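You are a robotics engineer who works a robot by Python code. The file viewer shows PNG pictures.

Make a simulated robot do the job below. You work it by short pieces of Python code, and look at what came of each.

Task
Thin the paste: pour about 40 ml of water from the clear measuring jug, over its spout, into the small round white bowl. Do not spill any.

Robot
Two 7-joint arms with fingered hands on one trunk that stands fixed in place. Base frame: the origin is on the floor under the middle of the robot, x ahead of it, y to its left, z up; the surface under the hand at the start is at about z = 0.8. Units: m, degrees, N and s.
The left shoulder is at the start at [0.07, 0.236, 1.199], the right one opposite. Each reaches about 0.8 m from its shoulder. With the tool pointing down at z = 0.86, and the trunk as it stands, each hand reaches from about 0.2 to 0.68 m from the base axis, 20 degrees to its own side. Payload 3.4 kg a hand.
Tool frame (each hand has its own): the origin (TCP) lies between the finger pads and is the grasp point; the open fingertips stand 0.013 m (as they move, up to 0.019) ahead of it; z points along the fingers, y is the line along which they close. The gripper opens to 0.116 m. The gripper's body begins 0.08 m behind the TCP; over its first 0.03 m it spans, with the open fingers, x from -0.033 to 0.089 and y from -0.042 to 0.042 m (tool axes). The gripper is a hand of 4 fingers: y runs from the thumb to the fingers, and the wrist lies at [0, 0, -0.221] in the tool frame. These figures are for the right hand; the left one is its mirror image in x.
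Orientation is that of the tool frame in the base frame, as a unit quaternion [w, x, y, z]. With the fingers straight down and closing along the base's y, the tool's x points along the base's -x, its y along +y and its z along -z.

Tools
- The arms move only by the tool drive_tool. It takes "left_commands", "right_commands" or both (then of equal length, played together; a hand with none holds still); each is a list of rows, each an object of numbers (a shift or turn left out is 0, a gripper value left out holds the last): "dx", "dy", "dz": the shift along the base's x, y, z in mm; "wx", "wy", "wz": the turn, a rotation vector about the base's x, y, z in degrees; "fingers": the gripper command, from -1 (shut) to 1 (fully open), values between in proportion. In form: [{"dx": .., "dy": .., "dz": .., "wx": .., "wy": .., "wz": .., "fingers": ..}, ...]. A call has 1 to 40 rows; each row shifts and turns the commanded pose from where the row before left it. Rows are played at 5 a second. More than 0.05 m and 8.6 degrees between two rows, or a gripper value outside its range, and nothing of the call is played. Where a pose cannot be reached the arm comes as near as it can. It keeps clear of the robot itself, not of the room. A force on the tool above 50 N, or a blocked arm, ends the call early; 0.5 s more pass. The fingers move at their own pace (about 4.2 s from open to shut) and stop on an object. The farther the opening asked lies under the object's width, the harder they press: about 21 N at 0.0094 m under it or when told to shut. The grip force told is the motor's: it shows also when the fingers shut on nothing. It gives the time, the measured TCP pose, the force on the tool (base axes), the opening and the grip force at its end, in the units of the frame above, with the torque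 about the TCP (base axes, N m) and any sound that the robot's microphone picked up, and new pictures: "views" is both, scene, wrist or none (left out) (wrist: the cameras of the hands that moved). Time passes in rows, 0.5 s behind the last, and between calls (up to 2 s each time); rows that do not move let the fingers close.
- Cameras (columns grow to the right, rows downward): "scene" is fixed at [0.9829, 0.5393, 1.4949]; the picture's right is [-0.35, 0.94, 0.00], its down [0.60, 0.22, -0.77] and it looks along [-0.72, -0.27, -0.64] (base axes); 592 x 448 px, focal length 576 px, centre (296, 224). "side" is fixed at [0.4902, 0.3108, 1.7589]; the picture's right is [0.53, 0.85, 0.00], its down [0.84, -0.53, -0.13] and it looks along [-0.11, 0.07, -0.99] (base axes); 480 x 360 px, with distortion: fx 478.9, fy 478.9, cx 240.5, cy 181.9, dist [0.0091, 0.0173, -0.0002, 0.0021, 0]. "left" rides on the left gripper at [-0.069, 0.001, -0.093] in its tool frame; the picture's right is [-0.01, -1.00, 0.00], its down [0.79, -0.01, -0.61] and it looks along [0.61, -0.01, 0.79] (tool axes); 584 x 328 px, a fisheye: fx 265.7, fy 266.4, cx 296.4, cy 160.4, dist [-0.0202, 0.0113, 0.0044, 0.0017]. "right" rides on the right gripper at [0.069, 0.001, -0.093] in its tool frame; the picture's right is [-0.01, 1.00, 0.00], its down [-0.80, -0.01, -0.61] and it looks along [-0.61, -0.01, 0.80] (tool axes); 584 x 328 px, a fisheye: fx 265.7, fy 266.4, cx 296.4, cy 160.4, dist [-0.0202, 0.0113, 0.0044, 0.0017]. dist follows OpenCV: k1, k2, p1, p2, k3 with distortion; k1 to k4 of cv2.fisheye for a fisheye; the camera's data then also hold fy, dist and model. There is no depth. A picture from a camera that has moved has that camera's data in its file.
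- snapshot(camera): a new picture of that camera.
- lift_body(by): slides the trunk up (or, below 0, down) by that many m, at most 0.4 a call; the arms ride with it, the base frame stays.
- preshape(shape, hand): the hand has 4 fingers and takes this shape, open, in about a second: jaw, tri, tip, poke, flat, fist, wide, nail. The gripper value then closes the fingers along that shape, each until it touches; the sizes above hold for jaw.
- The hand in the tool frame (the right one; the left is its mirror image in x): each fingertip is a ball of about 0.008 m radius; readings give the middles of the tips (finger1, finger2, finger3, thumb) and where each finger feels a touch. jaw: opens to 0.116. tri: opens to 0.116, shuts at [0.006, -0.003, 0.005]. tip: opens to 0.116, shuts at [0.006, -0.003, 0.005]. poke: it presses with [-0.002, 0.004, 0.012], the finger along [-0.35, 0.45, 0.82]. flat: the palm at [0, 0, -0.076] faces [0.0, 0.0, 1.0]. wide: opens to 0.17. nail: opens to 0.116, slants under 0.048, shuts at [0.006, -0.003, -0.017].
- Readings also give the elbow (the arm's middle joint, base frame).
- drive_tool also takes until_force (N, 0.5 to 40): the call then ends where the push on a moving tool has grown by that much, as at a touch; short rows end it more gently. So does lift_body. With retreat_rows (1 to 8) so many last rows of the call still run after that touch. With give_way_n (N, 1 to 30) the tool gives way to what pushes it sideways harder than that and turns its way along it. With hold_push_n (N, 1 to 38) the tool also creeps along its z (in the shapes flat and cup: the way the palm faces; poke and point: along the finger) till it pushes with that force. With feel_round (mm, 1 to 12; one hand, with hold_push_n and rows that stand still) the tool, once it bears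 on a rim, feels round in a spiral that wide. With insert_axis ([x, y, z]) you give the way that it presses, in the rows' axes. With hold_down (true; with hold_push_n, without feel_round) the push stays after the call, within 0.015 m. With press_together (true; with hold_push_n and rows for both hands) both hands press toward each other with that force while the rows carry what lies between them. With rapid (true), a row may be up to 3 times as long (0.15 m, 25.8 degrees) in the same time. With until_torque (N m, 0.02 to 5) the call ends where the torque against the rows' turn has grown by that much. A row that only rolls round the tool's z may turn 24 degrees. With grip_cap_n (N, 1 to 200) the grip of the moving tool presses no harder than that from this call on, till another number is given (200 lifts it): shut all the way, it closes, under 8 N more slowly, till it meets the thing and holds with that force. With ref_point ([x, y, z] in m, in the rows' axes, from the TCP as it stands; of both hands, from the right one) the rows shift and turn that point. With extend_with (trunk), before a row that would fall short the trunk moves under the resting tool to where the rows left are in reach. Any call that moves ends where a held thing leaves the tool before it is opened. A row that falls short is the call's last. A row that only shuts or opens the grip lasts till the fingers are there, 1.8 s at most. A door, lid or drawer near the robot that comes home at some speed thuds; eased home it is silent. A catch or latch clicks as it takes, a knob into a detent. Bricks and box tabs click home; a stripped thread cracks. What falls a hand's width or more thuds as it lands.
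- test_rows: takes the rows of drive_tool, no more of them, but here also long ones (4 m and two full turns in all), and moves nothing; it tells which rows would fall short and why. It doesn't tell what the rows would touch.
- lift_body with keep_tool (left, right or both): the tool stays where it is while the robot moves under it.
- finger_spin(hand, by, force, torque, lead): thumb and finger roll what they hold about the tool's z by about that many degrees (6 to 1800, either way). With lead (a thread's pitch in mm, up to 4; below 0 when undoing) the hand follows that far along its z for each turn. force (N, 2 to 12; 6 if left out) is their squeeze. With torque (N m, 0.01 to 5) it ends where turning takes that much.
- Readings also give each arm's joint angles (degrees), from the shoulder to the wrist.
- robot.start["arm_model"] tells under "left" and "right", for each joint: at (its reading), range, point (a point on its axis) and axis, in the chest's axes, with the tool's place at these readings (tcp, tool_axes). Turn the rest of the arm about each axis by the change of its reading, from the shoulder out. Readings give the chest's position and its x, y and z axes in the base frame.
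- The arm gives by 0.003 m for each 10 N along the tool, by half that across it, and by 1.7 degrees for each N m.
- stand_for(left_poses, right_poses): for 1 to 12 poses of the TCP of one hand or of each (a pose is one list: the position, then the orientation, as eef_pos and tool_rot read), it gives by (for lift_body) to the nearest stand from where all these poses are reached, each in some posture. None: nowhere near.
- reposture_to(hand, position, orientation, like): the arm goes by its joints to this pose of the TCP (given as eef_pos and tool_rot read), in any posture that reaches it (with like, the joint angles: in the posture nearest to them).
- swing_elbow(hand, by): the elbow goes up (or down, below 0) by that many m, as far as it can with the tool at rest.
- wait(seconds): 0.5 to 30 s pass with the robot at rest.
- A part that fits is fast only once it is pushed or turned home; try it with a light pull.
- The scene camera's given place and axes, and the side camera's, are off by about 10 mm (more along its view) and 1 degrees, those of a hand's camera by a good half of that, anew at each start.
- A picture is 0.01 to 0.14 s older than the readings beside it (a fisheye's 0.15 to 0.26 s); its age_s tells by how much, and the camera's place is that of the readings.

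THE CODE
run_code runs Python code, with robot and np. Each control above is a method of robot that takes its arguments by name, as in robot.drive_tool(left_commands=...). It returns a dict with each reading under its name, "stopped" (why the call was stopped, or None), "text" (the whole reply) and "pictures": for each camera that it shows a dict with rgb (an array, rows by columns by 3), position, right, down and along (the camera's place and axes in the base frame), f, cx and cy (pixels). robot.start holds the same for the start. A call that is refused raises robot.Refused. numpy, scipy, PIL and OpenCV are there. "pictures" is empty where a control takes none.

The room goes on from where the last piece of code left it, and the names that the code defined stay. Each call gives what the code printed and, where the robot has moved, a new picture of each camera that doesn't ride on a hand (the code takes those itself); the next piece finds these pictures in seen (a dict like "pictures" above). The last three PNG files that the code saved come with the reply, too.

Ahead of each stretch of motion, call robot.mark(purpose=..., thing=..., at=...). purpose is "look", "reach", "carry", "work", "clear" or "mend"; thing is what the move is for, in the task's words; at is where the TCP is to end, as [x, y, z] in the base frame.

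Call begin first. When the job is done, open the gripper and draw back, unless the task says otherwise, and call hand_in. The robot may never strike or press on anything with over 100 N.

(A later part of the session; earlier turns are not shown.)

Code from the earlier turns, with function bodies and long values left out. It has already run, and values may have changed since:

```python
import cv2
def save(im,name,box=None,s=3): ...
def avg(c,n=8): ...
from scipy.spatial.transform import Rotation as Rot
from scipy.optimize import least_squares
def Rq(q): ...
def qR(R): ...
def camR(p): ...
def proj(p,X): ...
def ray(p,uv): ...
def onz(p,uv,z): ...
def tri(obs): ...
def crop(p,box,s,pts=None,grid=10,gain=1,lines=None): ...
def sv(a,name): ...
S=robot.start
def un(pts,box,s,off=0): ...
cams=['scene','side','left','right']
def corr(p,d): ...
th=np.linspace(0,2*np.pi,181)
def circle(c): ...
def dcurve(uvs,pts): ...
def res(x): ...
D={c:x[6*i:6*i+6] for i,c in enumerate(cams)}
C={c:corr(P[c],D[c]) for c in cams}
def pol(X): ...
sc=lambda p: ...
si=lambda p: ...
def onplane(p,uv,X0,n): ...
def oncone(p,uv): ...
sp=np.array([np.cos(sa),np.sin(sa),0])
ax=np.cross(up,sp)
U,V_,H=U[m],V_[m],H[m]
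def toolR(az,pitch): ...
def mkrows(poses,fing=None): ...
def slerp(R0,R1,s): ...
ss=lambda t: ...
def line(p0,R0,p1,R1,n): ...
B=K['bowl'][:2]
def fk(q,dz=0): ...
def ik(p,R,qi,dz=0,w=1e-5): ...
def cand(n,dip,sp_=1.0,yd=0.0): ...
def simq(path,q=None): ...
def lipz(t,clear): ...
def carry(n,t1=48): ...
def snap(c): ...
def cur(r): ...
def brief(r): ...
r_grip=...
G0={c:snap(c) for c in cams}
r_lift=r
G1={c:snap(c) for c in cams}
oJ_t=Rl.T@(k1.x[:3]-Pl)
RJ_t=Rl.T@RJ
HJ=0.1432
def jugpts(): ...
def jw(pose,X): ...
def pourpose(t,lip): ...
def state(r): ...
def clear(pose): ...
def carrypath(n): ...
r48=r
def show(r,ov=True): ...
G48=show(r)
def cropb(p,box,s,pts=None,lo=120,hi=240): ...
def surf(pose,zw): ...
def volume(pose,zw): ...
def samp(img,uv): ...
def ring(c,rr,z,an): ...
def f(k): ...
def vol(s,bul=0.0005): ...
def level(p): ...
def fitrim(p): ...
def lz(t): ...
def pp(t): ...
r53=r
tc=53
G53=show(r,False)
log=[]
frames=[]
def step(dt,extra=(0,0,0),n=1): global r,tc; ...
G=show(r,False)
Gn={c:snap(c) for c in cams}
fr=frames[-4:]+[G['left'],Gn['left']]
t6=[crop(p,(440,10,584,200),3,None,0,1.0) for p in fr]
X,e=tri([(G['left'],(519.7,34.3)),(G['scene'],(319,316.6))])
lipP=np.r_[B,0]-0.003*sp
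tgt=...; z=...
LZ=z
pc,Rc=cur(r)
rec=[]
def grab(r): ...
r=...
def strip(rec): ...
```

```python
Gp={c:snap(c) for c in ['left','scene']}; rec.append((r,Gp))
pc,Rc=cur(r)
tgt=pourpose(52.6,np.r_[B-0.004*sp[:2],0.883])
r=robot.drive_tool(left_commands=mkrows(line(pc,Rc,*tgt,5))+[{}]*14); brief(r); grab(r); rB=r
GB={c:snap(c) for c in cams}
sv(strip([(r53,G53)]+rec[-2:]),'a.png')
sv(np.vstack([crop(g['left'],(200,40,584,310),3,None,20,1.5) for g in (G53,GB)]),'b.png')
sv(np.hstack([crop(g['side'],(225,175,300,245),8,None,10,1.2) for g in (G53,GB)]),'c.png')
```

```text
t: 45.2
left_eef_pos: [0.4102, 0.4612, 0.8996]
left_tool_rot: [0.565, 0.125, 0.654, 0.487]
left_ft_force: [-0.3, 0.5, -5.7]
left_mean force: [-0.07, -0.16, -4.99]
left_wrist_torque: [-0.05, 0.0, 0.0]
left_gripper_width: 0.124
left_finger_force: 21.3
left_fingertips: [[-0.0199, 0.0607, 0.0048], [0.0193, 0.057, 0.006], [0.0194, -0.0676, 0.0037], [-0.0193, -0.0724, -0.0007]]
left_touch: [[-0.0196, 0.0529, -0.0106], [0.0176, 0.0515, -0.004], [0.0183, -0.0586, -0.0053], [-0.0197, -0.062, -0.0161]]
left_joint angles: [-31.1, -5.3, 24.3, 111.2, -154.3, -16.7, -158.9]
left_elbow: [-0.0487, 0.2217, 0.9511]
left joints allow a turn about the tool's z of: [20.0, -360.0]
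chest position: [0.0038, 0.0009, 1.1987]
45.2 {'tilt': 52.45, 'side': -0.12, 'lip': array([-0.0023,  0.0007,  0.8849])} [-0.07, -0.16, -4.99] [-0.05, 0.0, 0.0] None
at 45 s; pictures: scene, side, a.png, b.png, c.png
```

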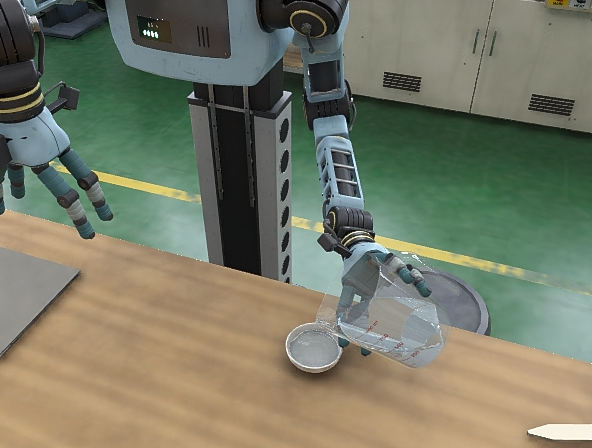

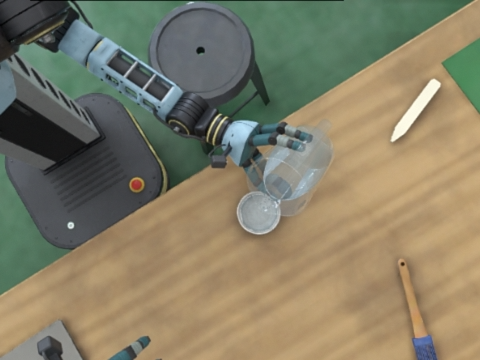

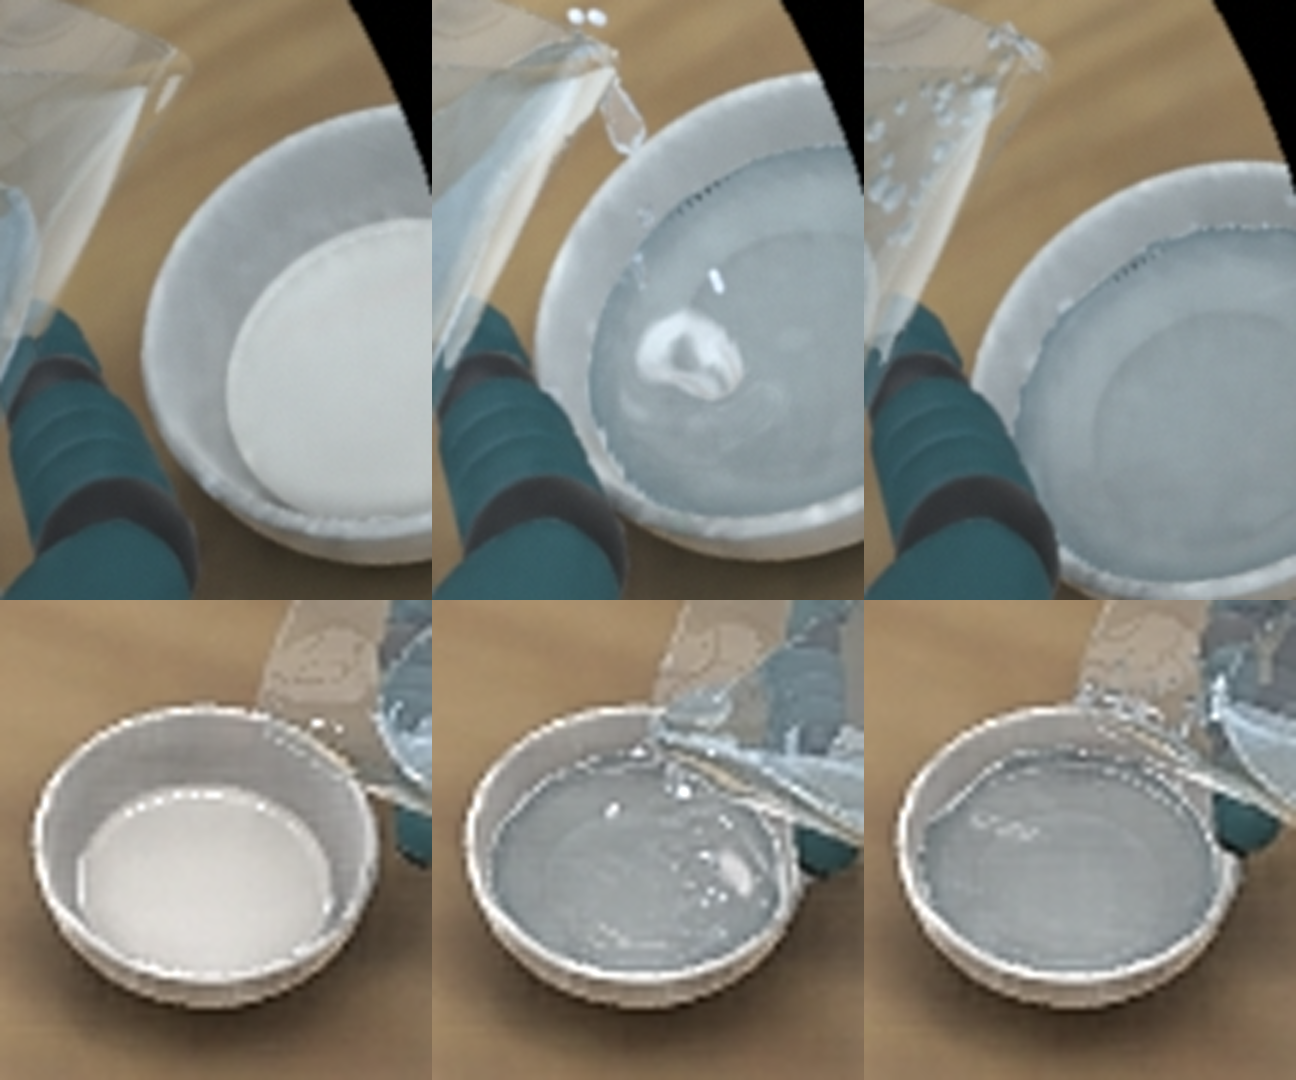

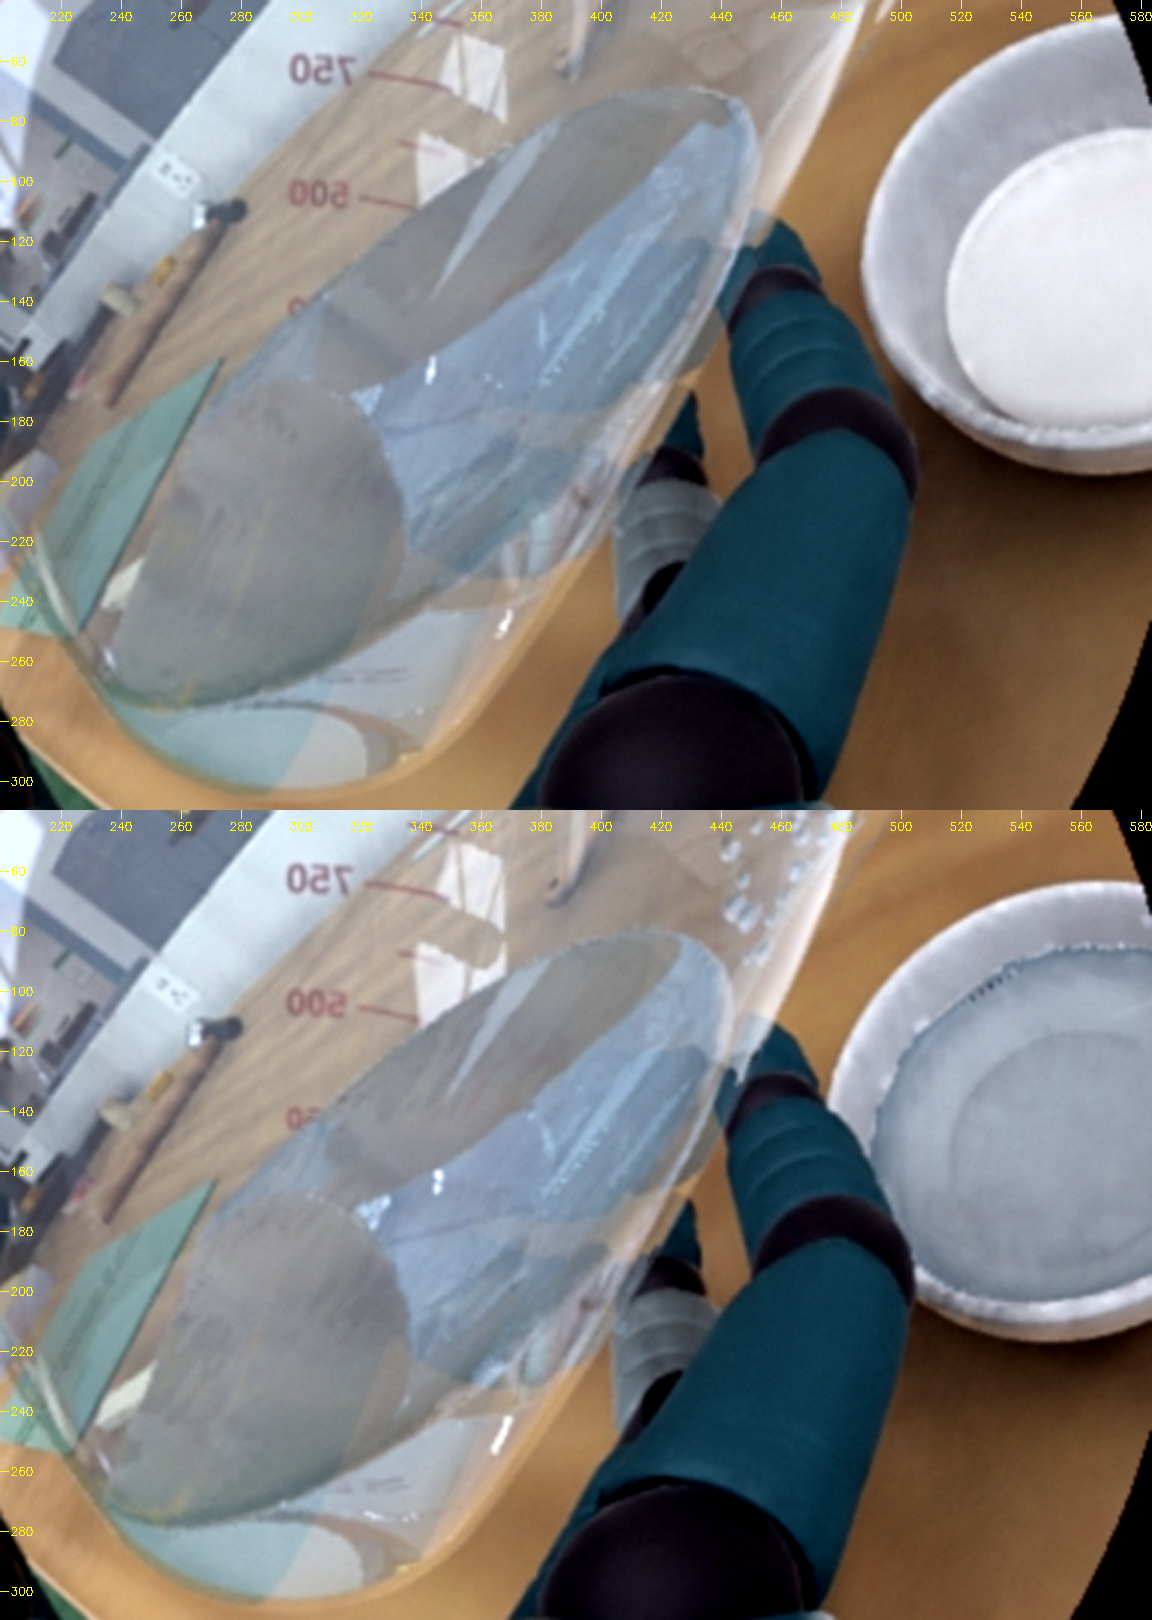

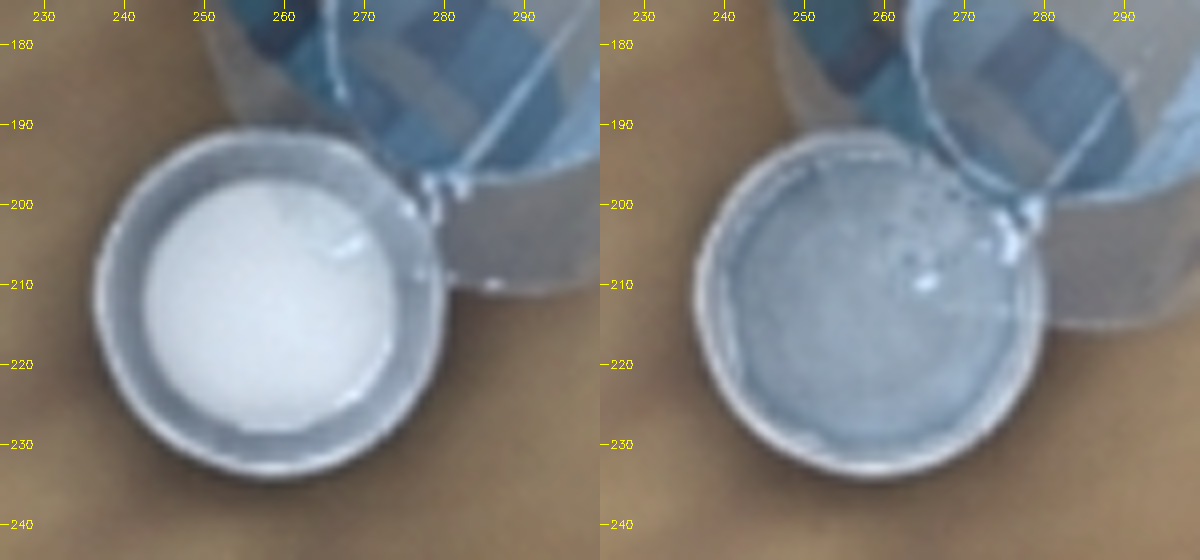

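```python
GC={c:snap(c) for c in cams}
lv=level(GC['left']); print(lv[:3]); lv2=level(GB['left']); print(lv2[:3])
W=np.hstack([np.nan_to_num(l[3][::-1]) for l in (level(G53['left']),lv2,lv)])
a=cv2.resize(np.clip((W-100)*2,0,255).astype(np.uint8),None,fx=3,fy=7)
b=crop(GC['left'],(464,50,584,230),5,None,10,1.2)
sv(np.hstack([a[:900],b]),'a.png')
sv(crop(G53['left'],(215,60,465,290),5,None,10,2.5),'b.png')
sv(crop(GC['left'],(215,60,465,290),5,None,10,2.5),'c.png')
```

```text
(np.float64(0.44), np.float64(26.554696409038836), np.float64(6.30072387524774))
(np.float64(0.44), np.float64(26.554696409038836), np.float64(6.980588385266823))
at 45 s; pictures: a.png, b.png, c.png
```

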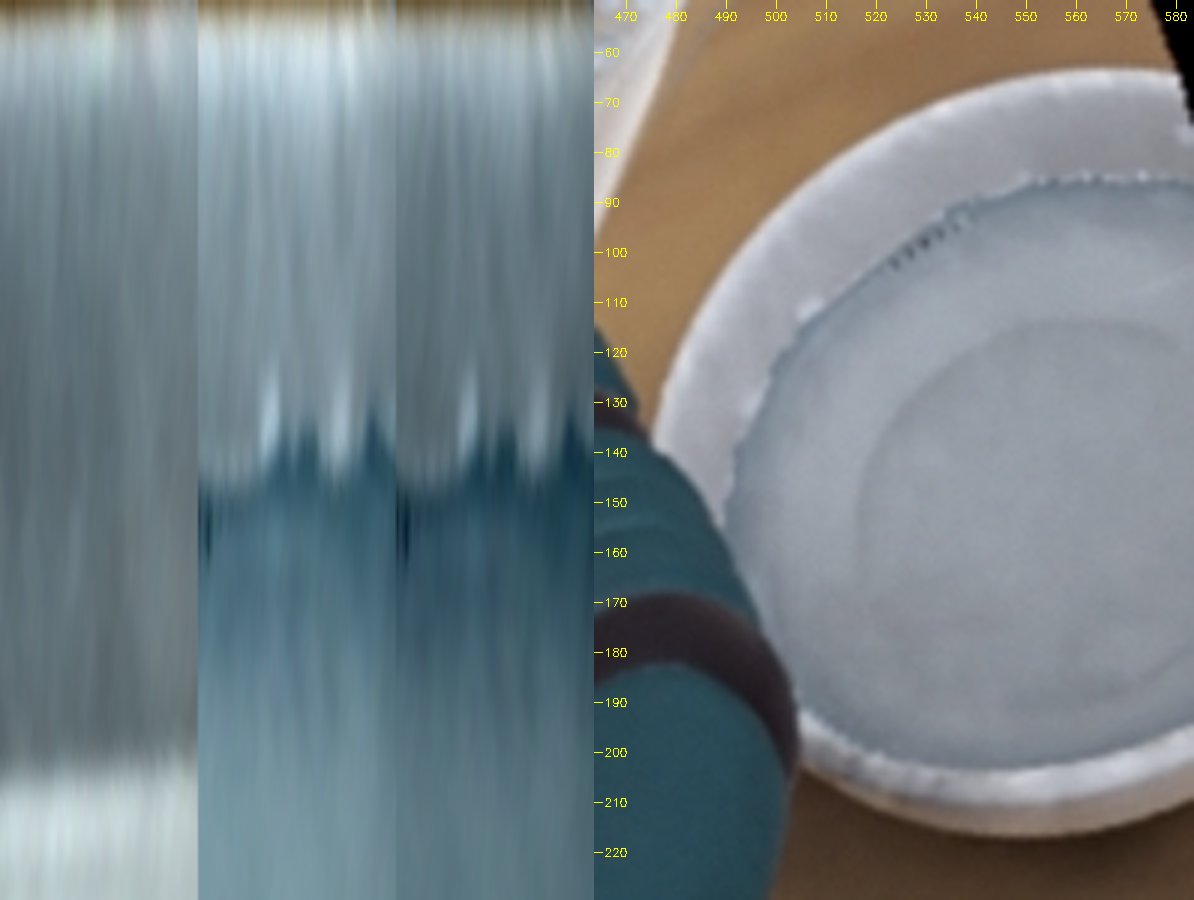

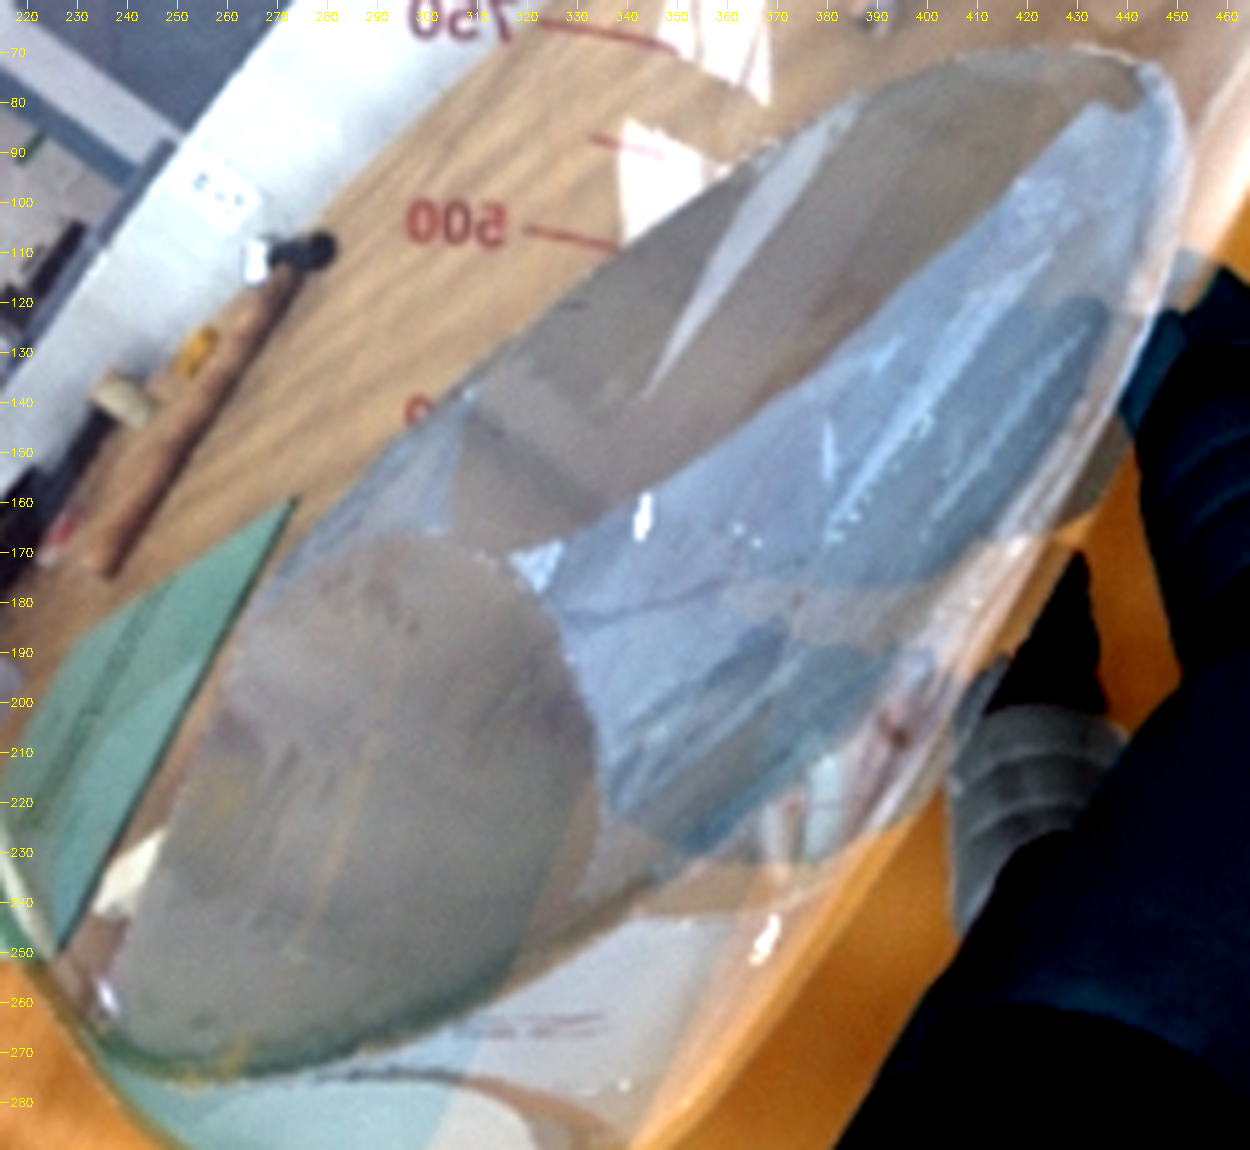

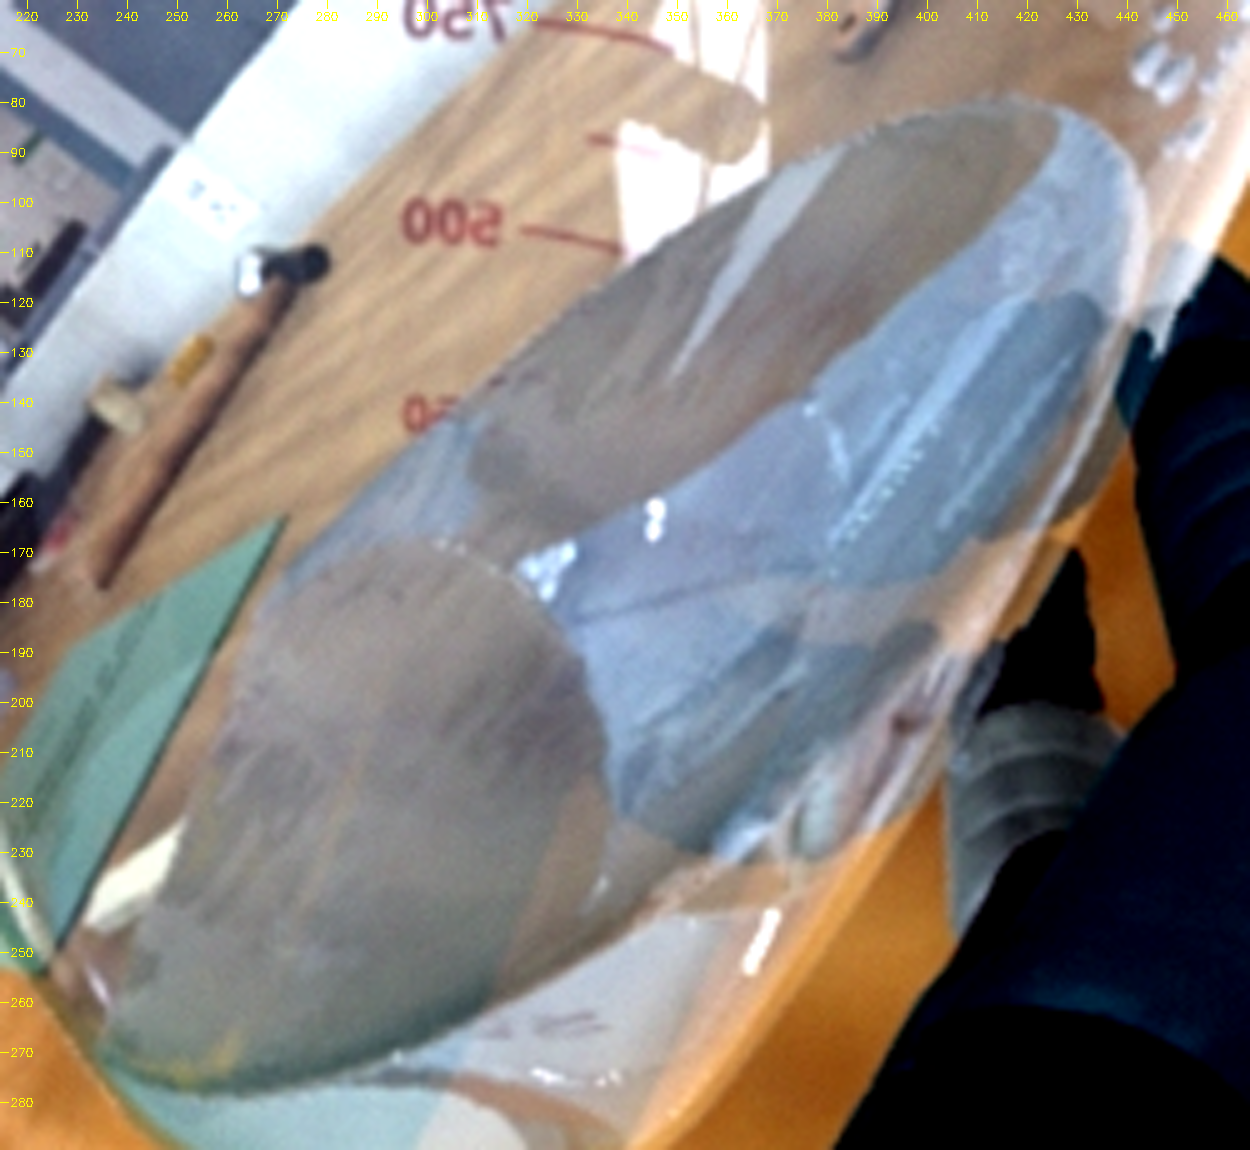

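```python
o53=un([(1130,55),(1060,46),(980,55),(900,80),(820,118),(740,168),(660,222),(580,286),(500,352),(440,405),(380,460),(330,515),(280,578),(240,655),(200,748),(160,850),(135,910),(160,1080),(230,1088),(300,1075),(380,1047),(460,1010),(540,965),(620,912),(700,855),(1120,395),(1165,290),(1185,190),(1183,120)],(215,60),5)
oC=un([(1020,100),(950,108),(880,128),(800,162),(720,205),(640,260),(560,322),(500,372),(440,422),(380,475),(320,540),(275,590),(240,660),(215,755),(180,840),(150,900),(150,1085),(220,1098),(300,1087),(380,1060),(460,1022),(540,975),(620,925),(700,865),(1110,385),(1140,290),(1145,220),(1130,160),(1085,118)],(215,60),5)
o48=un([(850,264),(780,278),(700,316),(620,367),(560,412),(500,463),(440,527),(390,600),(360,812),(420,822),(500,811),(580,783),(650,745),(720,695),(800,625),(935,450),(962,370),(950,310),(910,275)],(120,0),3)
o0=un([(590,250),(500,265),(430,318),(400,400),(425,470),(490,528),(590,548),(690,528),(760,472),(789,400),(760,322),(690,270)],(0,0),2)
# mean camera-in-tool transform
Ts=[(cur(a)[1].T@(b['position']-cur(a)[0]),camR(b)@cur(a)[1]) for a,b in [(r_lift,G1['left']),(r48,G48['left']),(r53,G53['left']),(rB,GC['left']),(S,C['left']),(r_grip,G0['left'])]]
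cpos=np.mean([t[0] for t in Ts],0); cR=Rot.from_matrix([t[1] for t in Ts]).mean().as_matrix()
def camJ(d):
    q=dict(C['left']); q['position']=RJ_t.T@(cpos-oJ_t); q['right'],q['down'],q['along']=cR@RJ_t; return corr(q,d)
def outl(n,c):
    cs,sn=np.cos(th),np.sin(th); k=n[0]*cs+n[1]*sn; h=(c-0.0579*k)/(n[2]+.0705*k); rr=0.0579+.0705*h; X=np.c_[rr*cs,rr*sn,h]
    lo=h<-HJ+.002; X[lo,2]=-HJ+.002; X[lo,0]=(c-n[1]*X[lo,1]-n[2]*X[lo,2])/(n[0] if abs(n[0])>1e-6 else 1); return X
def volJ(n,c): return (U*n[0]+V_*n[1]+(H-HJ)*n[2]<c).sum()/1000
def nrm(r,e):
    n=Rot.from_rotvec([e[0],e[1],0]).as_matrix()@(cur(r)[1]@RJ_t)[2]; return n
def fitall(obs,sig=.25):
    def f(x):
        cj=camJ(x[:6]); o=list(x[:3]/.003)+list(x[3:6]/np.radians(1))+list(x[6:8]/np.radians(1))
        for i,(r_,pts) in enumerate(obs):
            y=x[8+3*i:11+3*i]; n=nrm(r_,y[:2]+x[6:8]); o+=list(np.nan_to_num(dcurve(proj(cj,outl(n,y[2])+1e-9*th[:,None]),pts))/.7)+list(y[:2]/np.radians(sig))
        return np.array(o)
    xi=np.r_[np.zeros(8),np.ravel([[0,0,-.094*nrm(r_,[0,0])[2]] for r_,_ in obs])]
    s=least_squares(f,xi,x_scale=.01,loss='soft_l1'); x=s.x
    print(s.cost,x[:3],np.degrees(x[3:8]))
    for i,(r_,pts) in enumerate(obs):
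        y=x[8+3*i:11+3*i]; print(r_['t'],np.degrees(y[:2]),volJ(nrm(r_,y[:2]+x[6:8]),y[2]))
    return x
obs=[(r_lift,o0),(r48,o48),(r53,o53),(rB,oC)]
xx=fitall(obs); xx=fitall(obs,1)
sv(np.vstack([crop(g['scene'],(315,280,470,375),8,None,10,2) for g in (G53,GC)]),'a.png')
sv(np.hstack([crop(g['side'],(255,120,340,210),8,None,10,2.5) for g in (G53,GC)]),'b.png')
sv(np.hstack([crop(g['scene'],(275,310,355,390),8,None,10,1.3) for g in (G53,GC)]),'c.png')
```

```text
41.180068764986906 [0.0005 0.0017 0.0027] [ 0.8755 -0.1349  0.4325 -0.1317 -0.1059]
14.6 [ 0.0103 -0.1487] 352.904
22.7 [-0.0402 -0.0448] 337.878
26.0 [-0.0991 -0.0757] 344.295
45.2 [0.1271 0.7702] 318.079
37.96192762659283 [0.0004 0.0018 0.0029] [ 0.9032 -0.1785  0.4255 -0.18   -0.1119]
14.6 [ 0.0113 -0.6684] 352.08
22.7 [-0.1805 -0.0729] 337.092
26.0 [-0.2688 -0.106 ] 343.5
45.2 [0.2568 0.7957] 316.968
at 45 s; pictures: a.png, b.png, c.png
```

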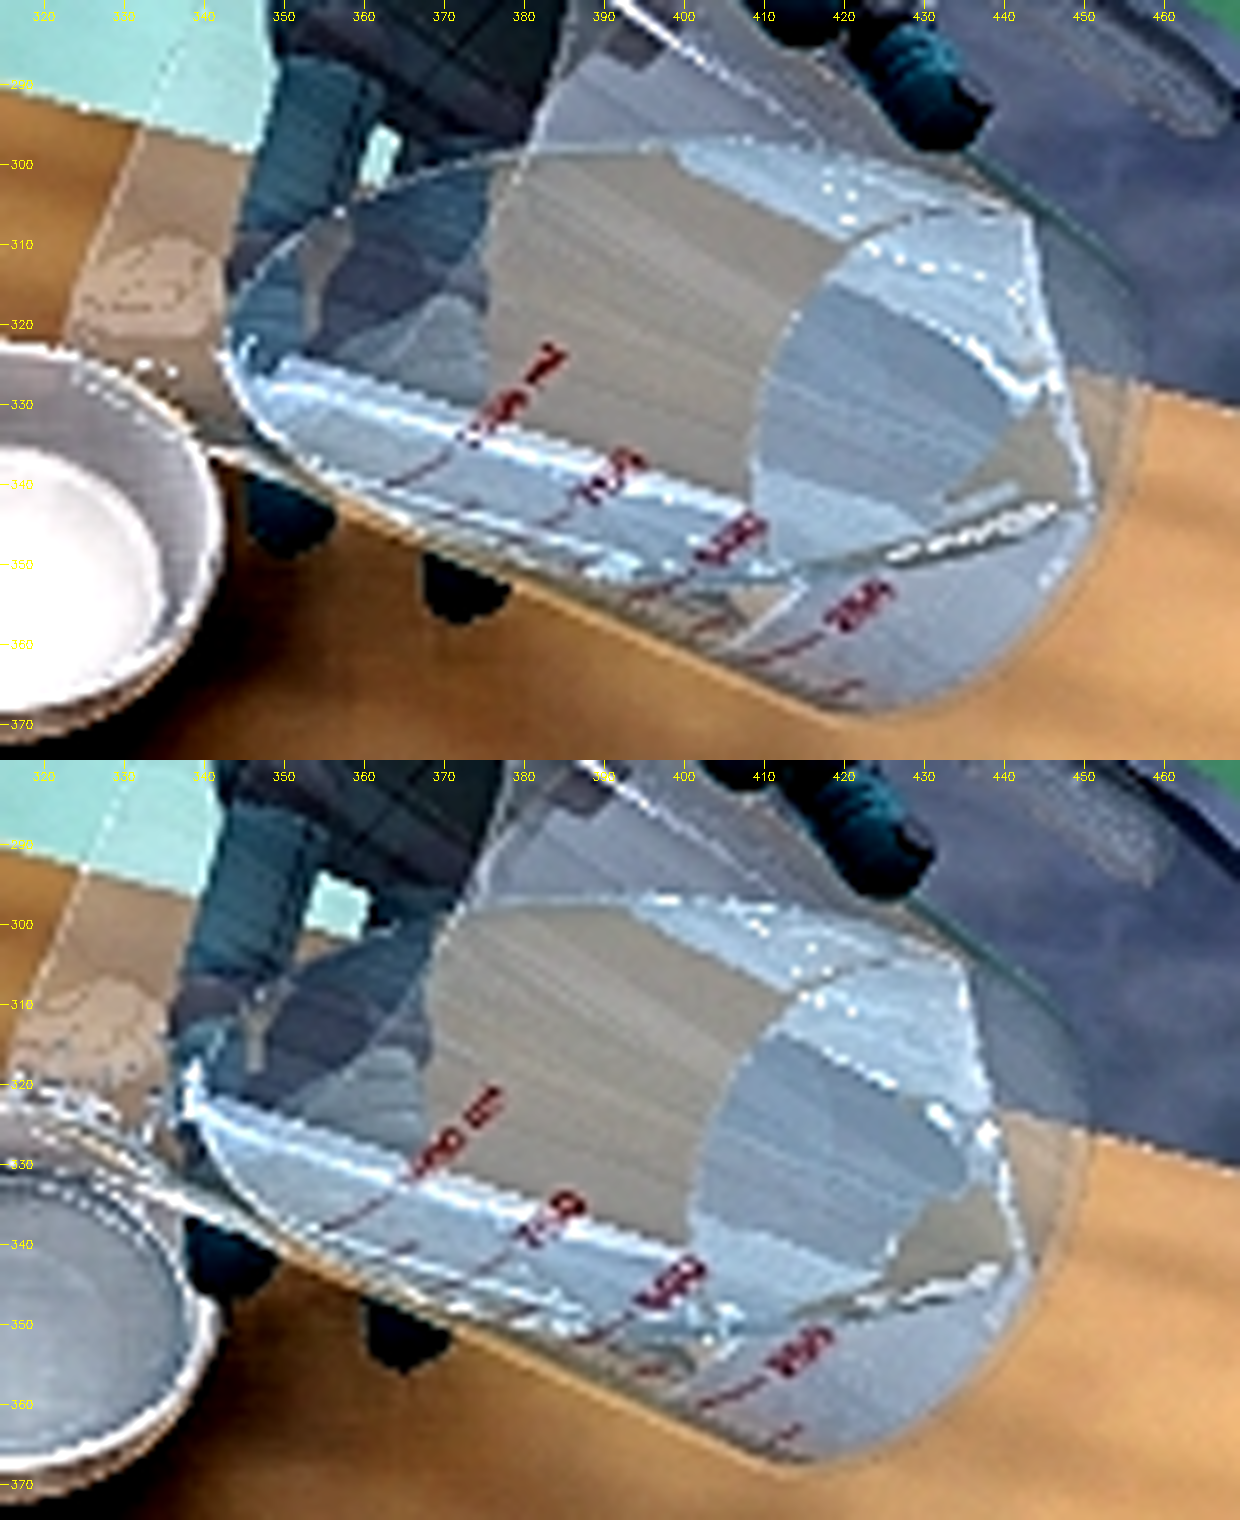

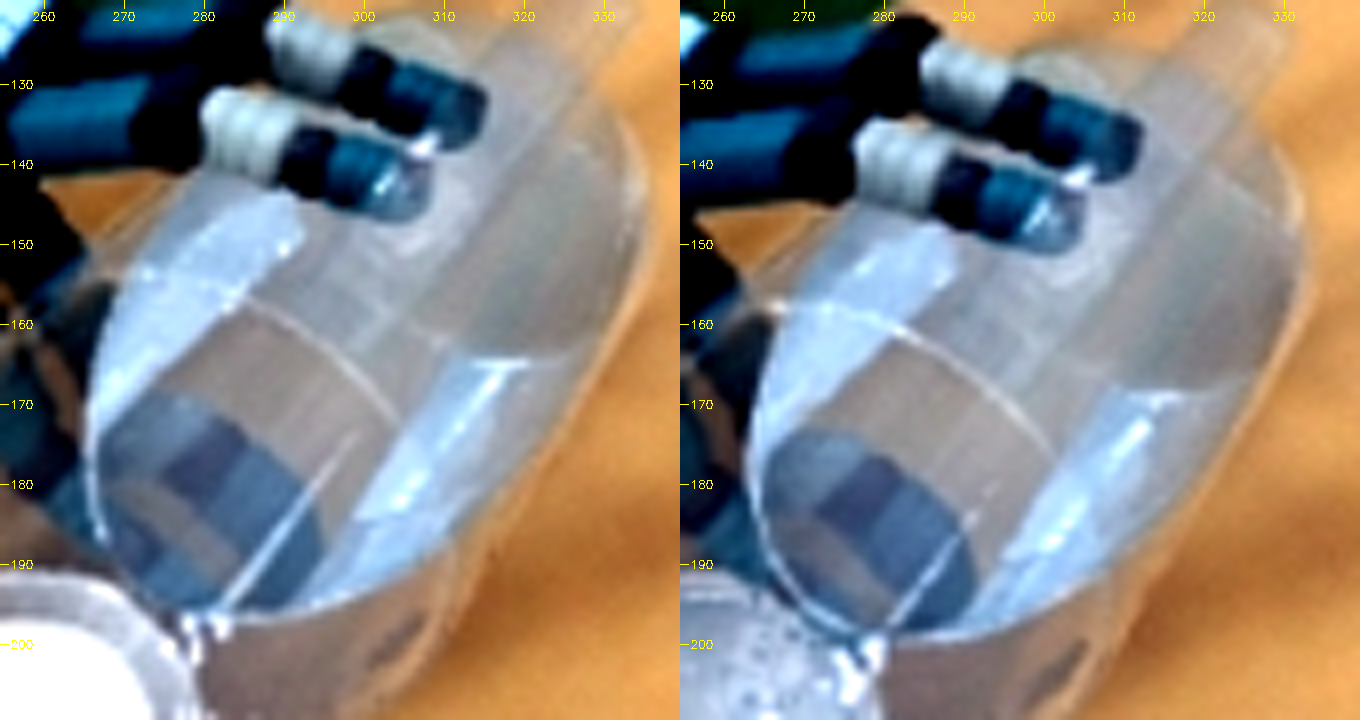

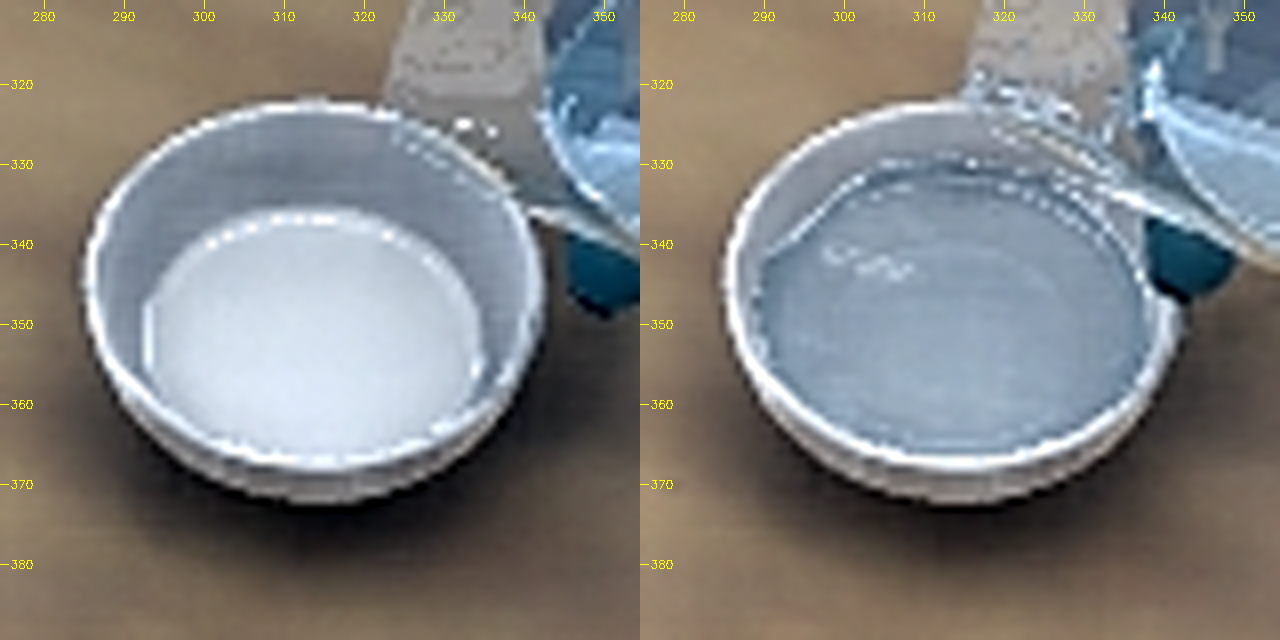

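```python
r=robot.wait(seconds=5); print(r['t'],r['left_mean force'],r['left_wrist_torque'],state(r)); rD=r
GD={c:snap(c) for c in cams}
print(level(GD['left'])[:3])
sv(crop(GD['left'],(464,20,584,230),5,None,10,1.2),'a.png')
sv(crop(GD['left'],(215,60,465,290),5,None,10,2.5),'b.png')
sv(np.hstack([crop(GD['scene'],(275,310,355,390),8,None,10,1.3),crop(GD['side'],(220,170,300,250),8,None,10,1.3)]),'c.png')
```

```text
50.2 [0.02, 0.06, -5.04] [-0.07, 0.0, 0.02] {'tilt': 52.45, 'side': -0.12, 'lip': array([-0.0023,  0.0007,  0.8849])}
(np.float64(0.44), np.float64(26.554696409038836), np.float64(6.801365080339549))
at 50 s; pictures: scene, side, a.png, b.png, c.png
```

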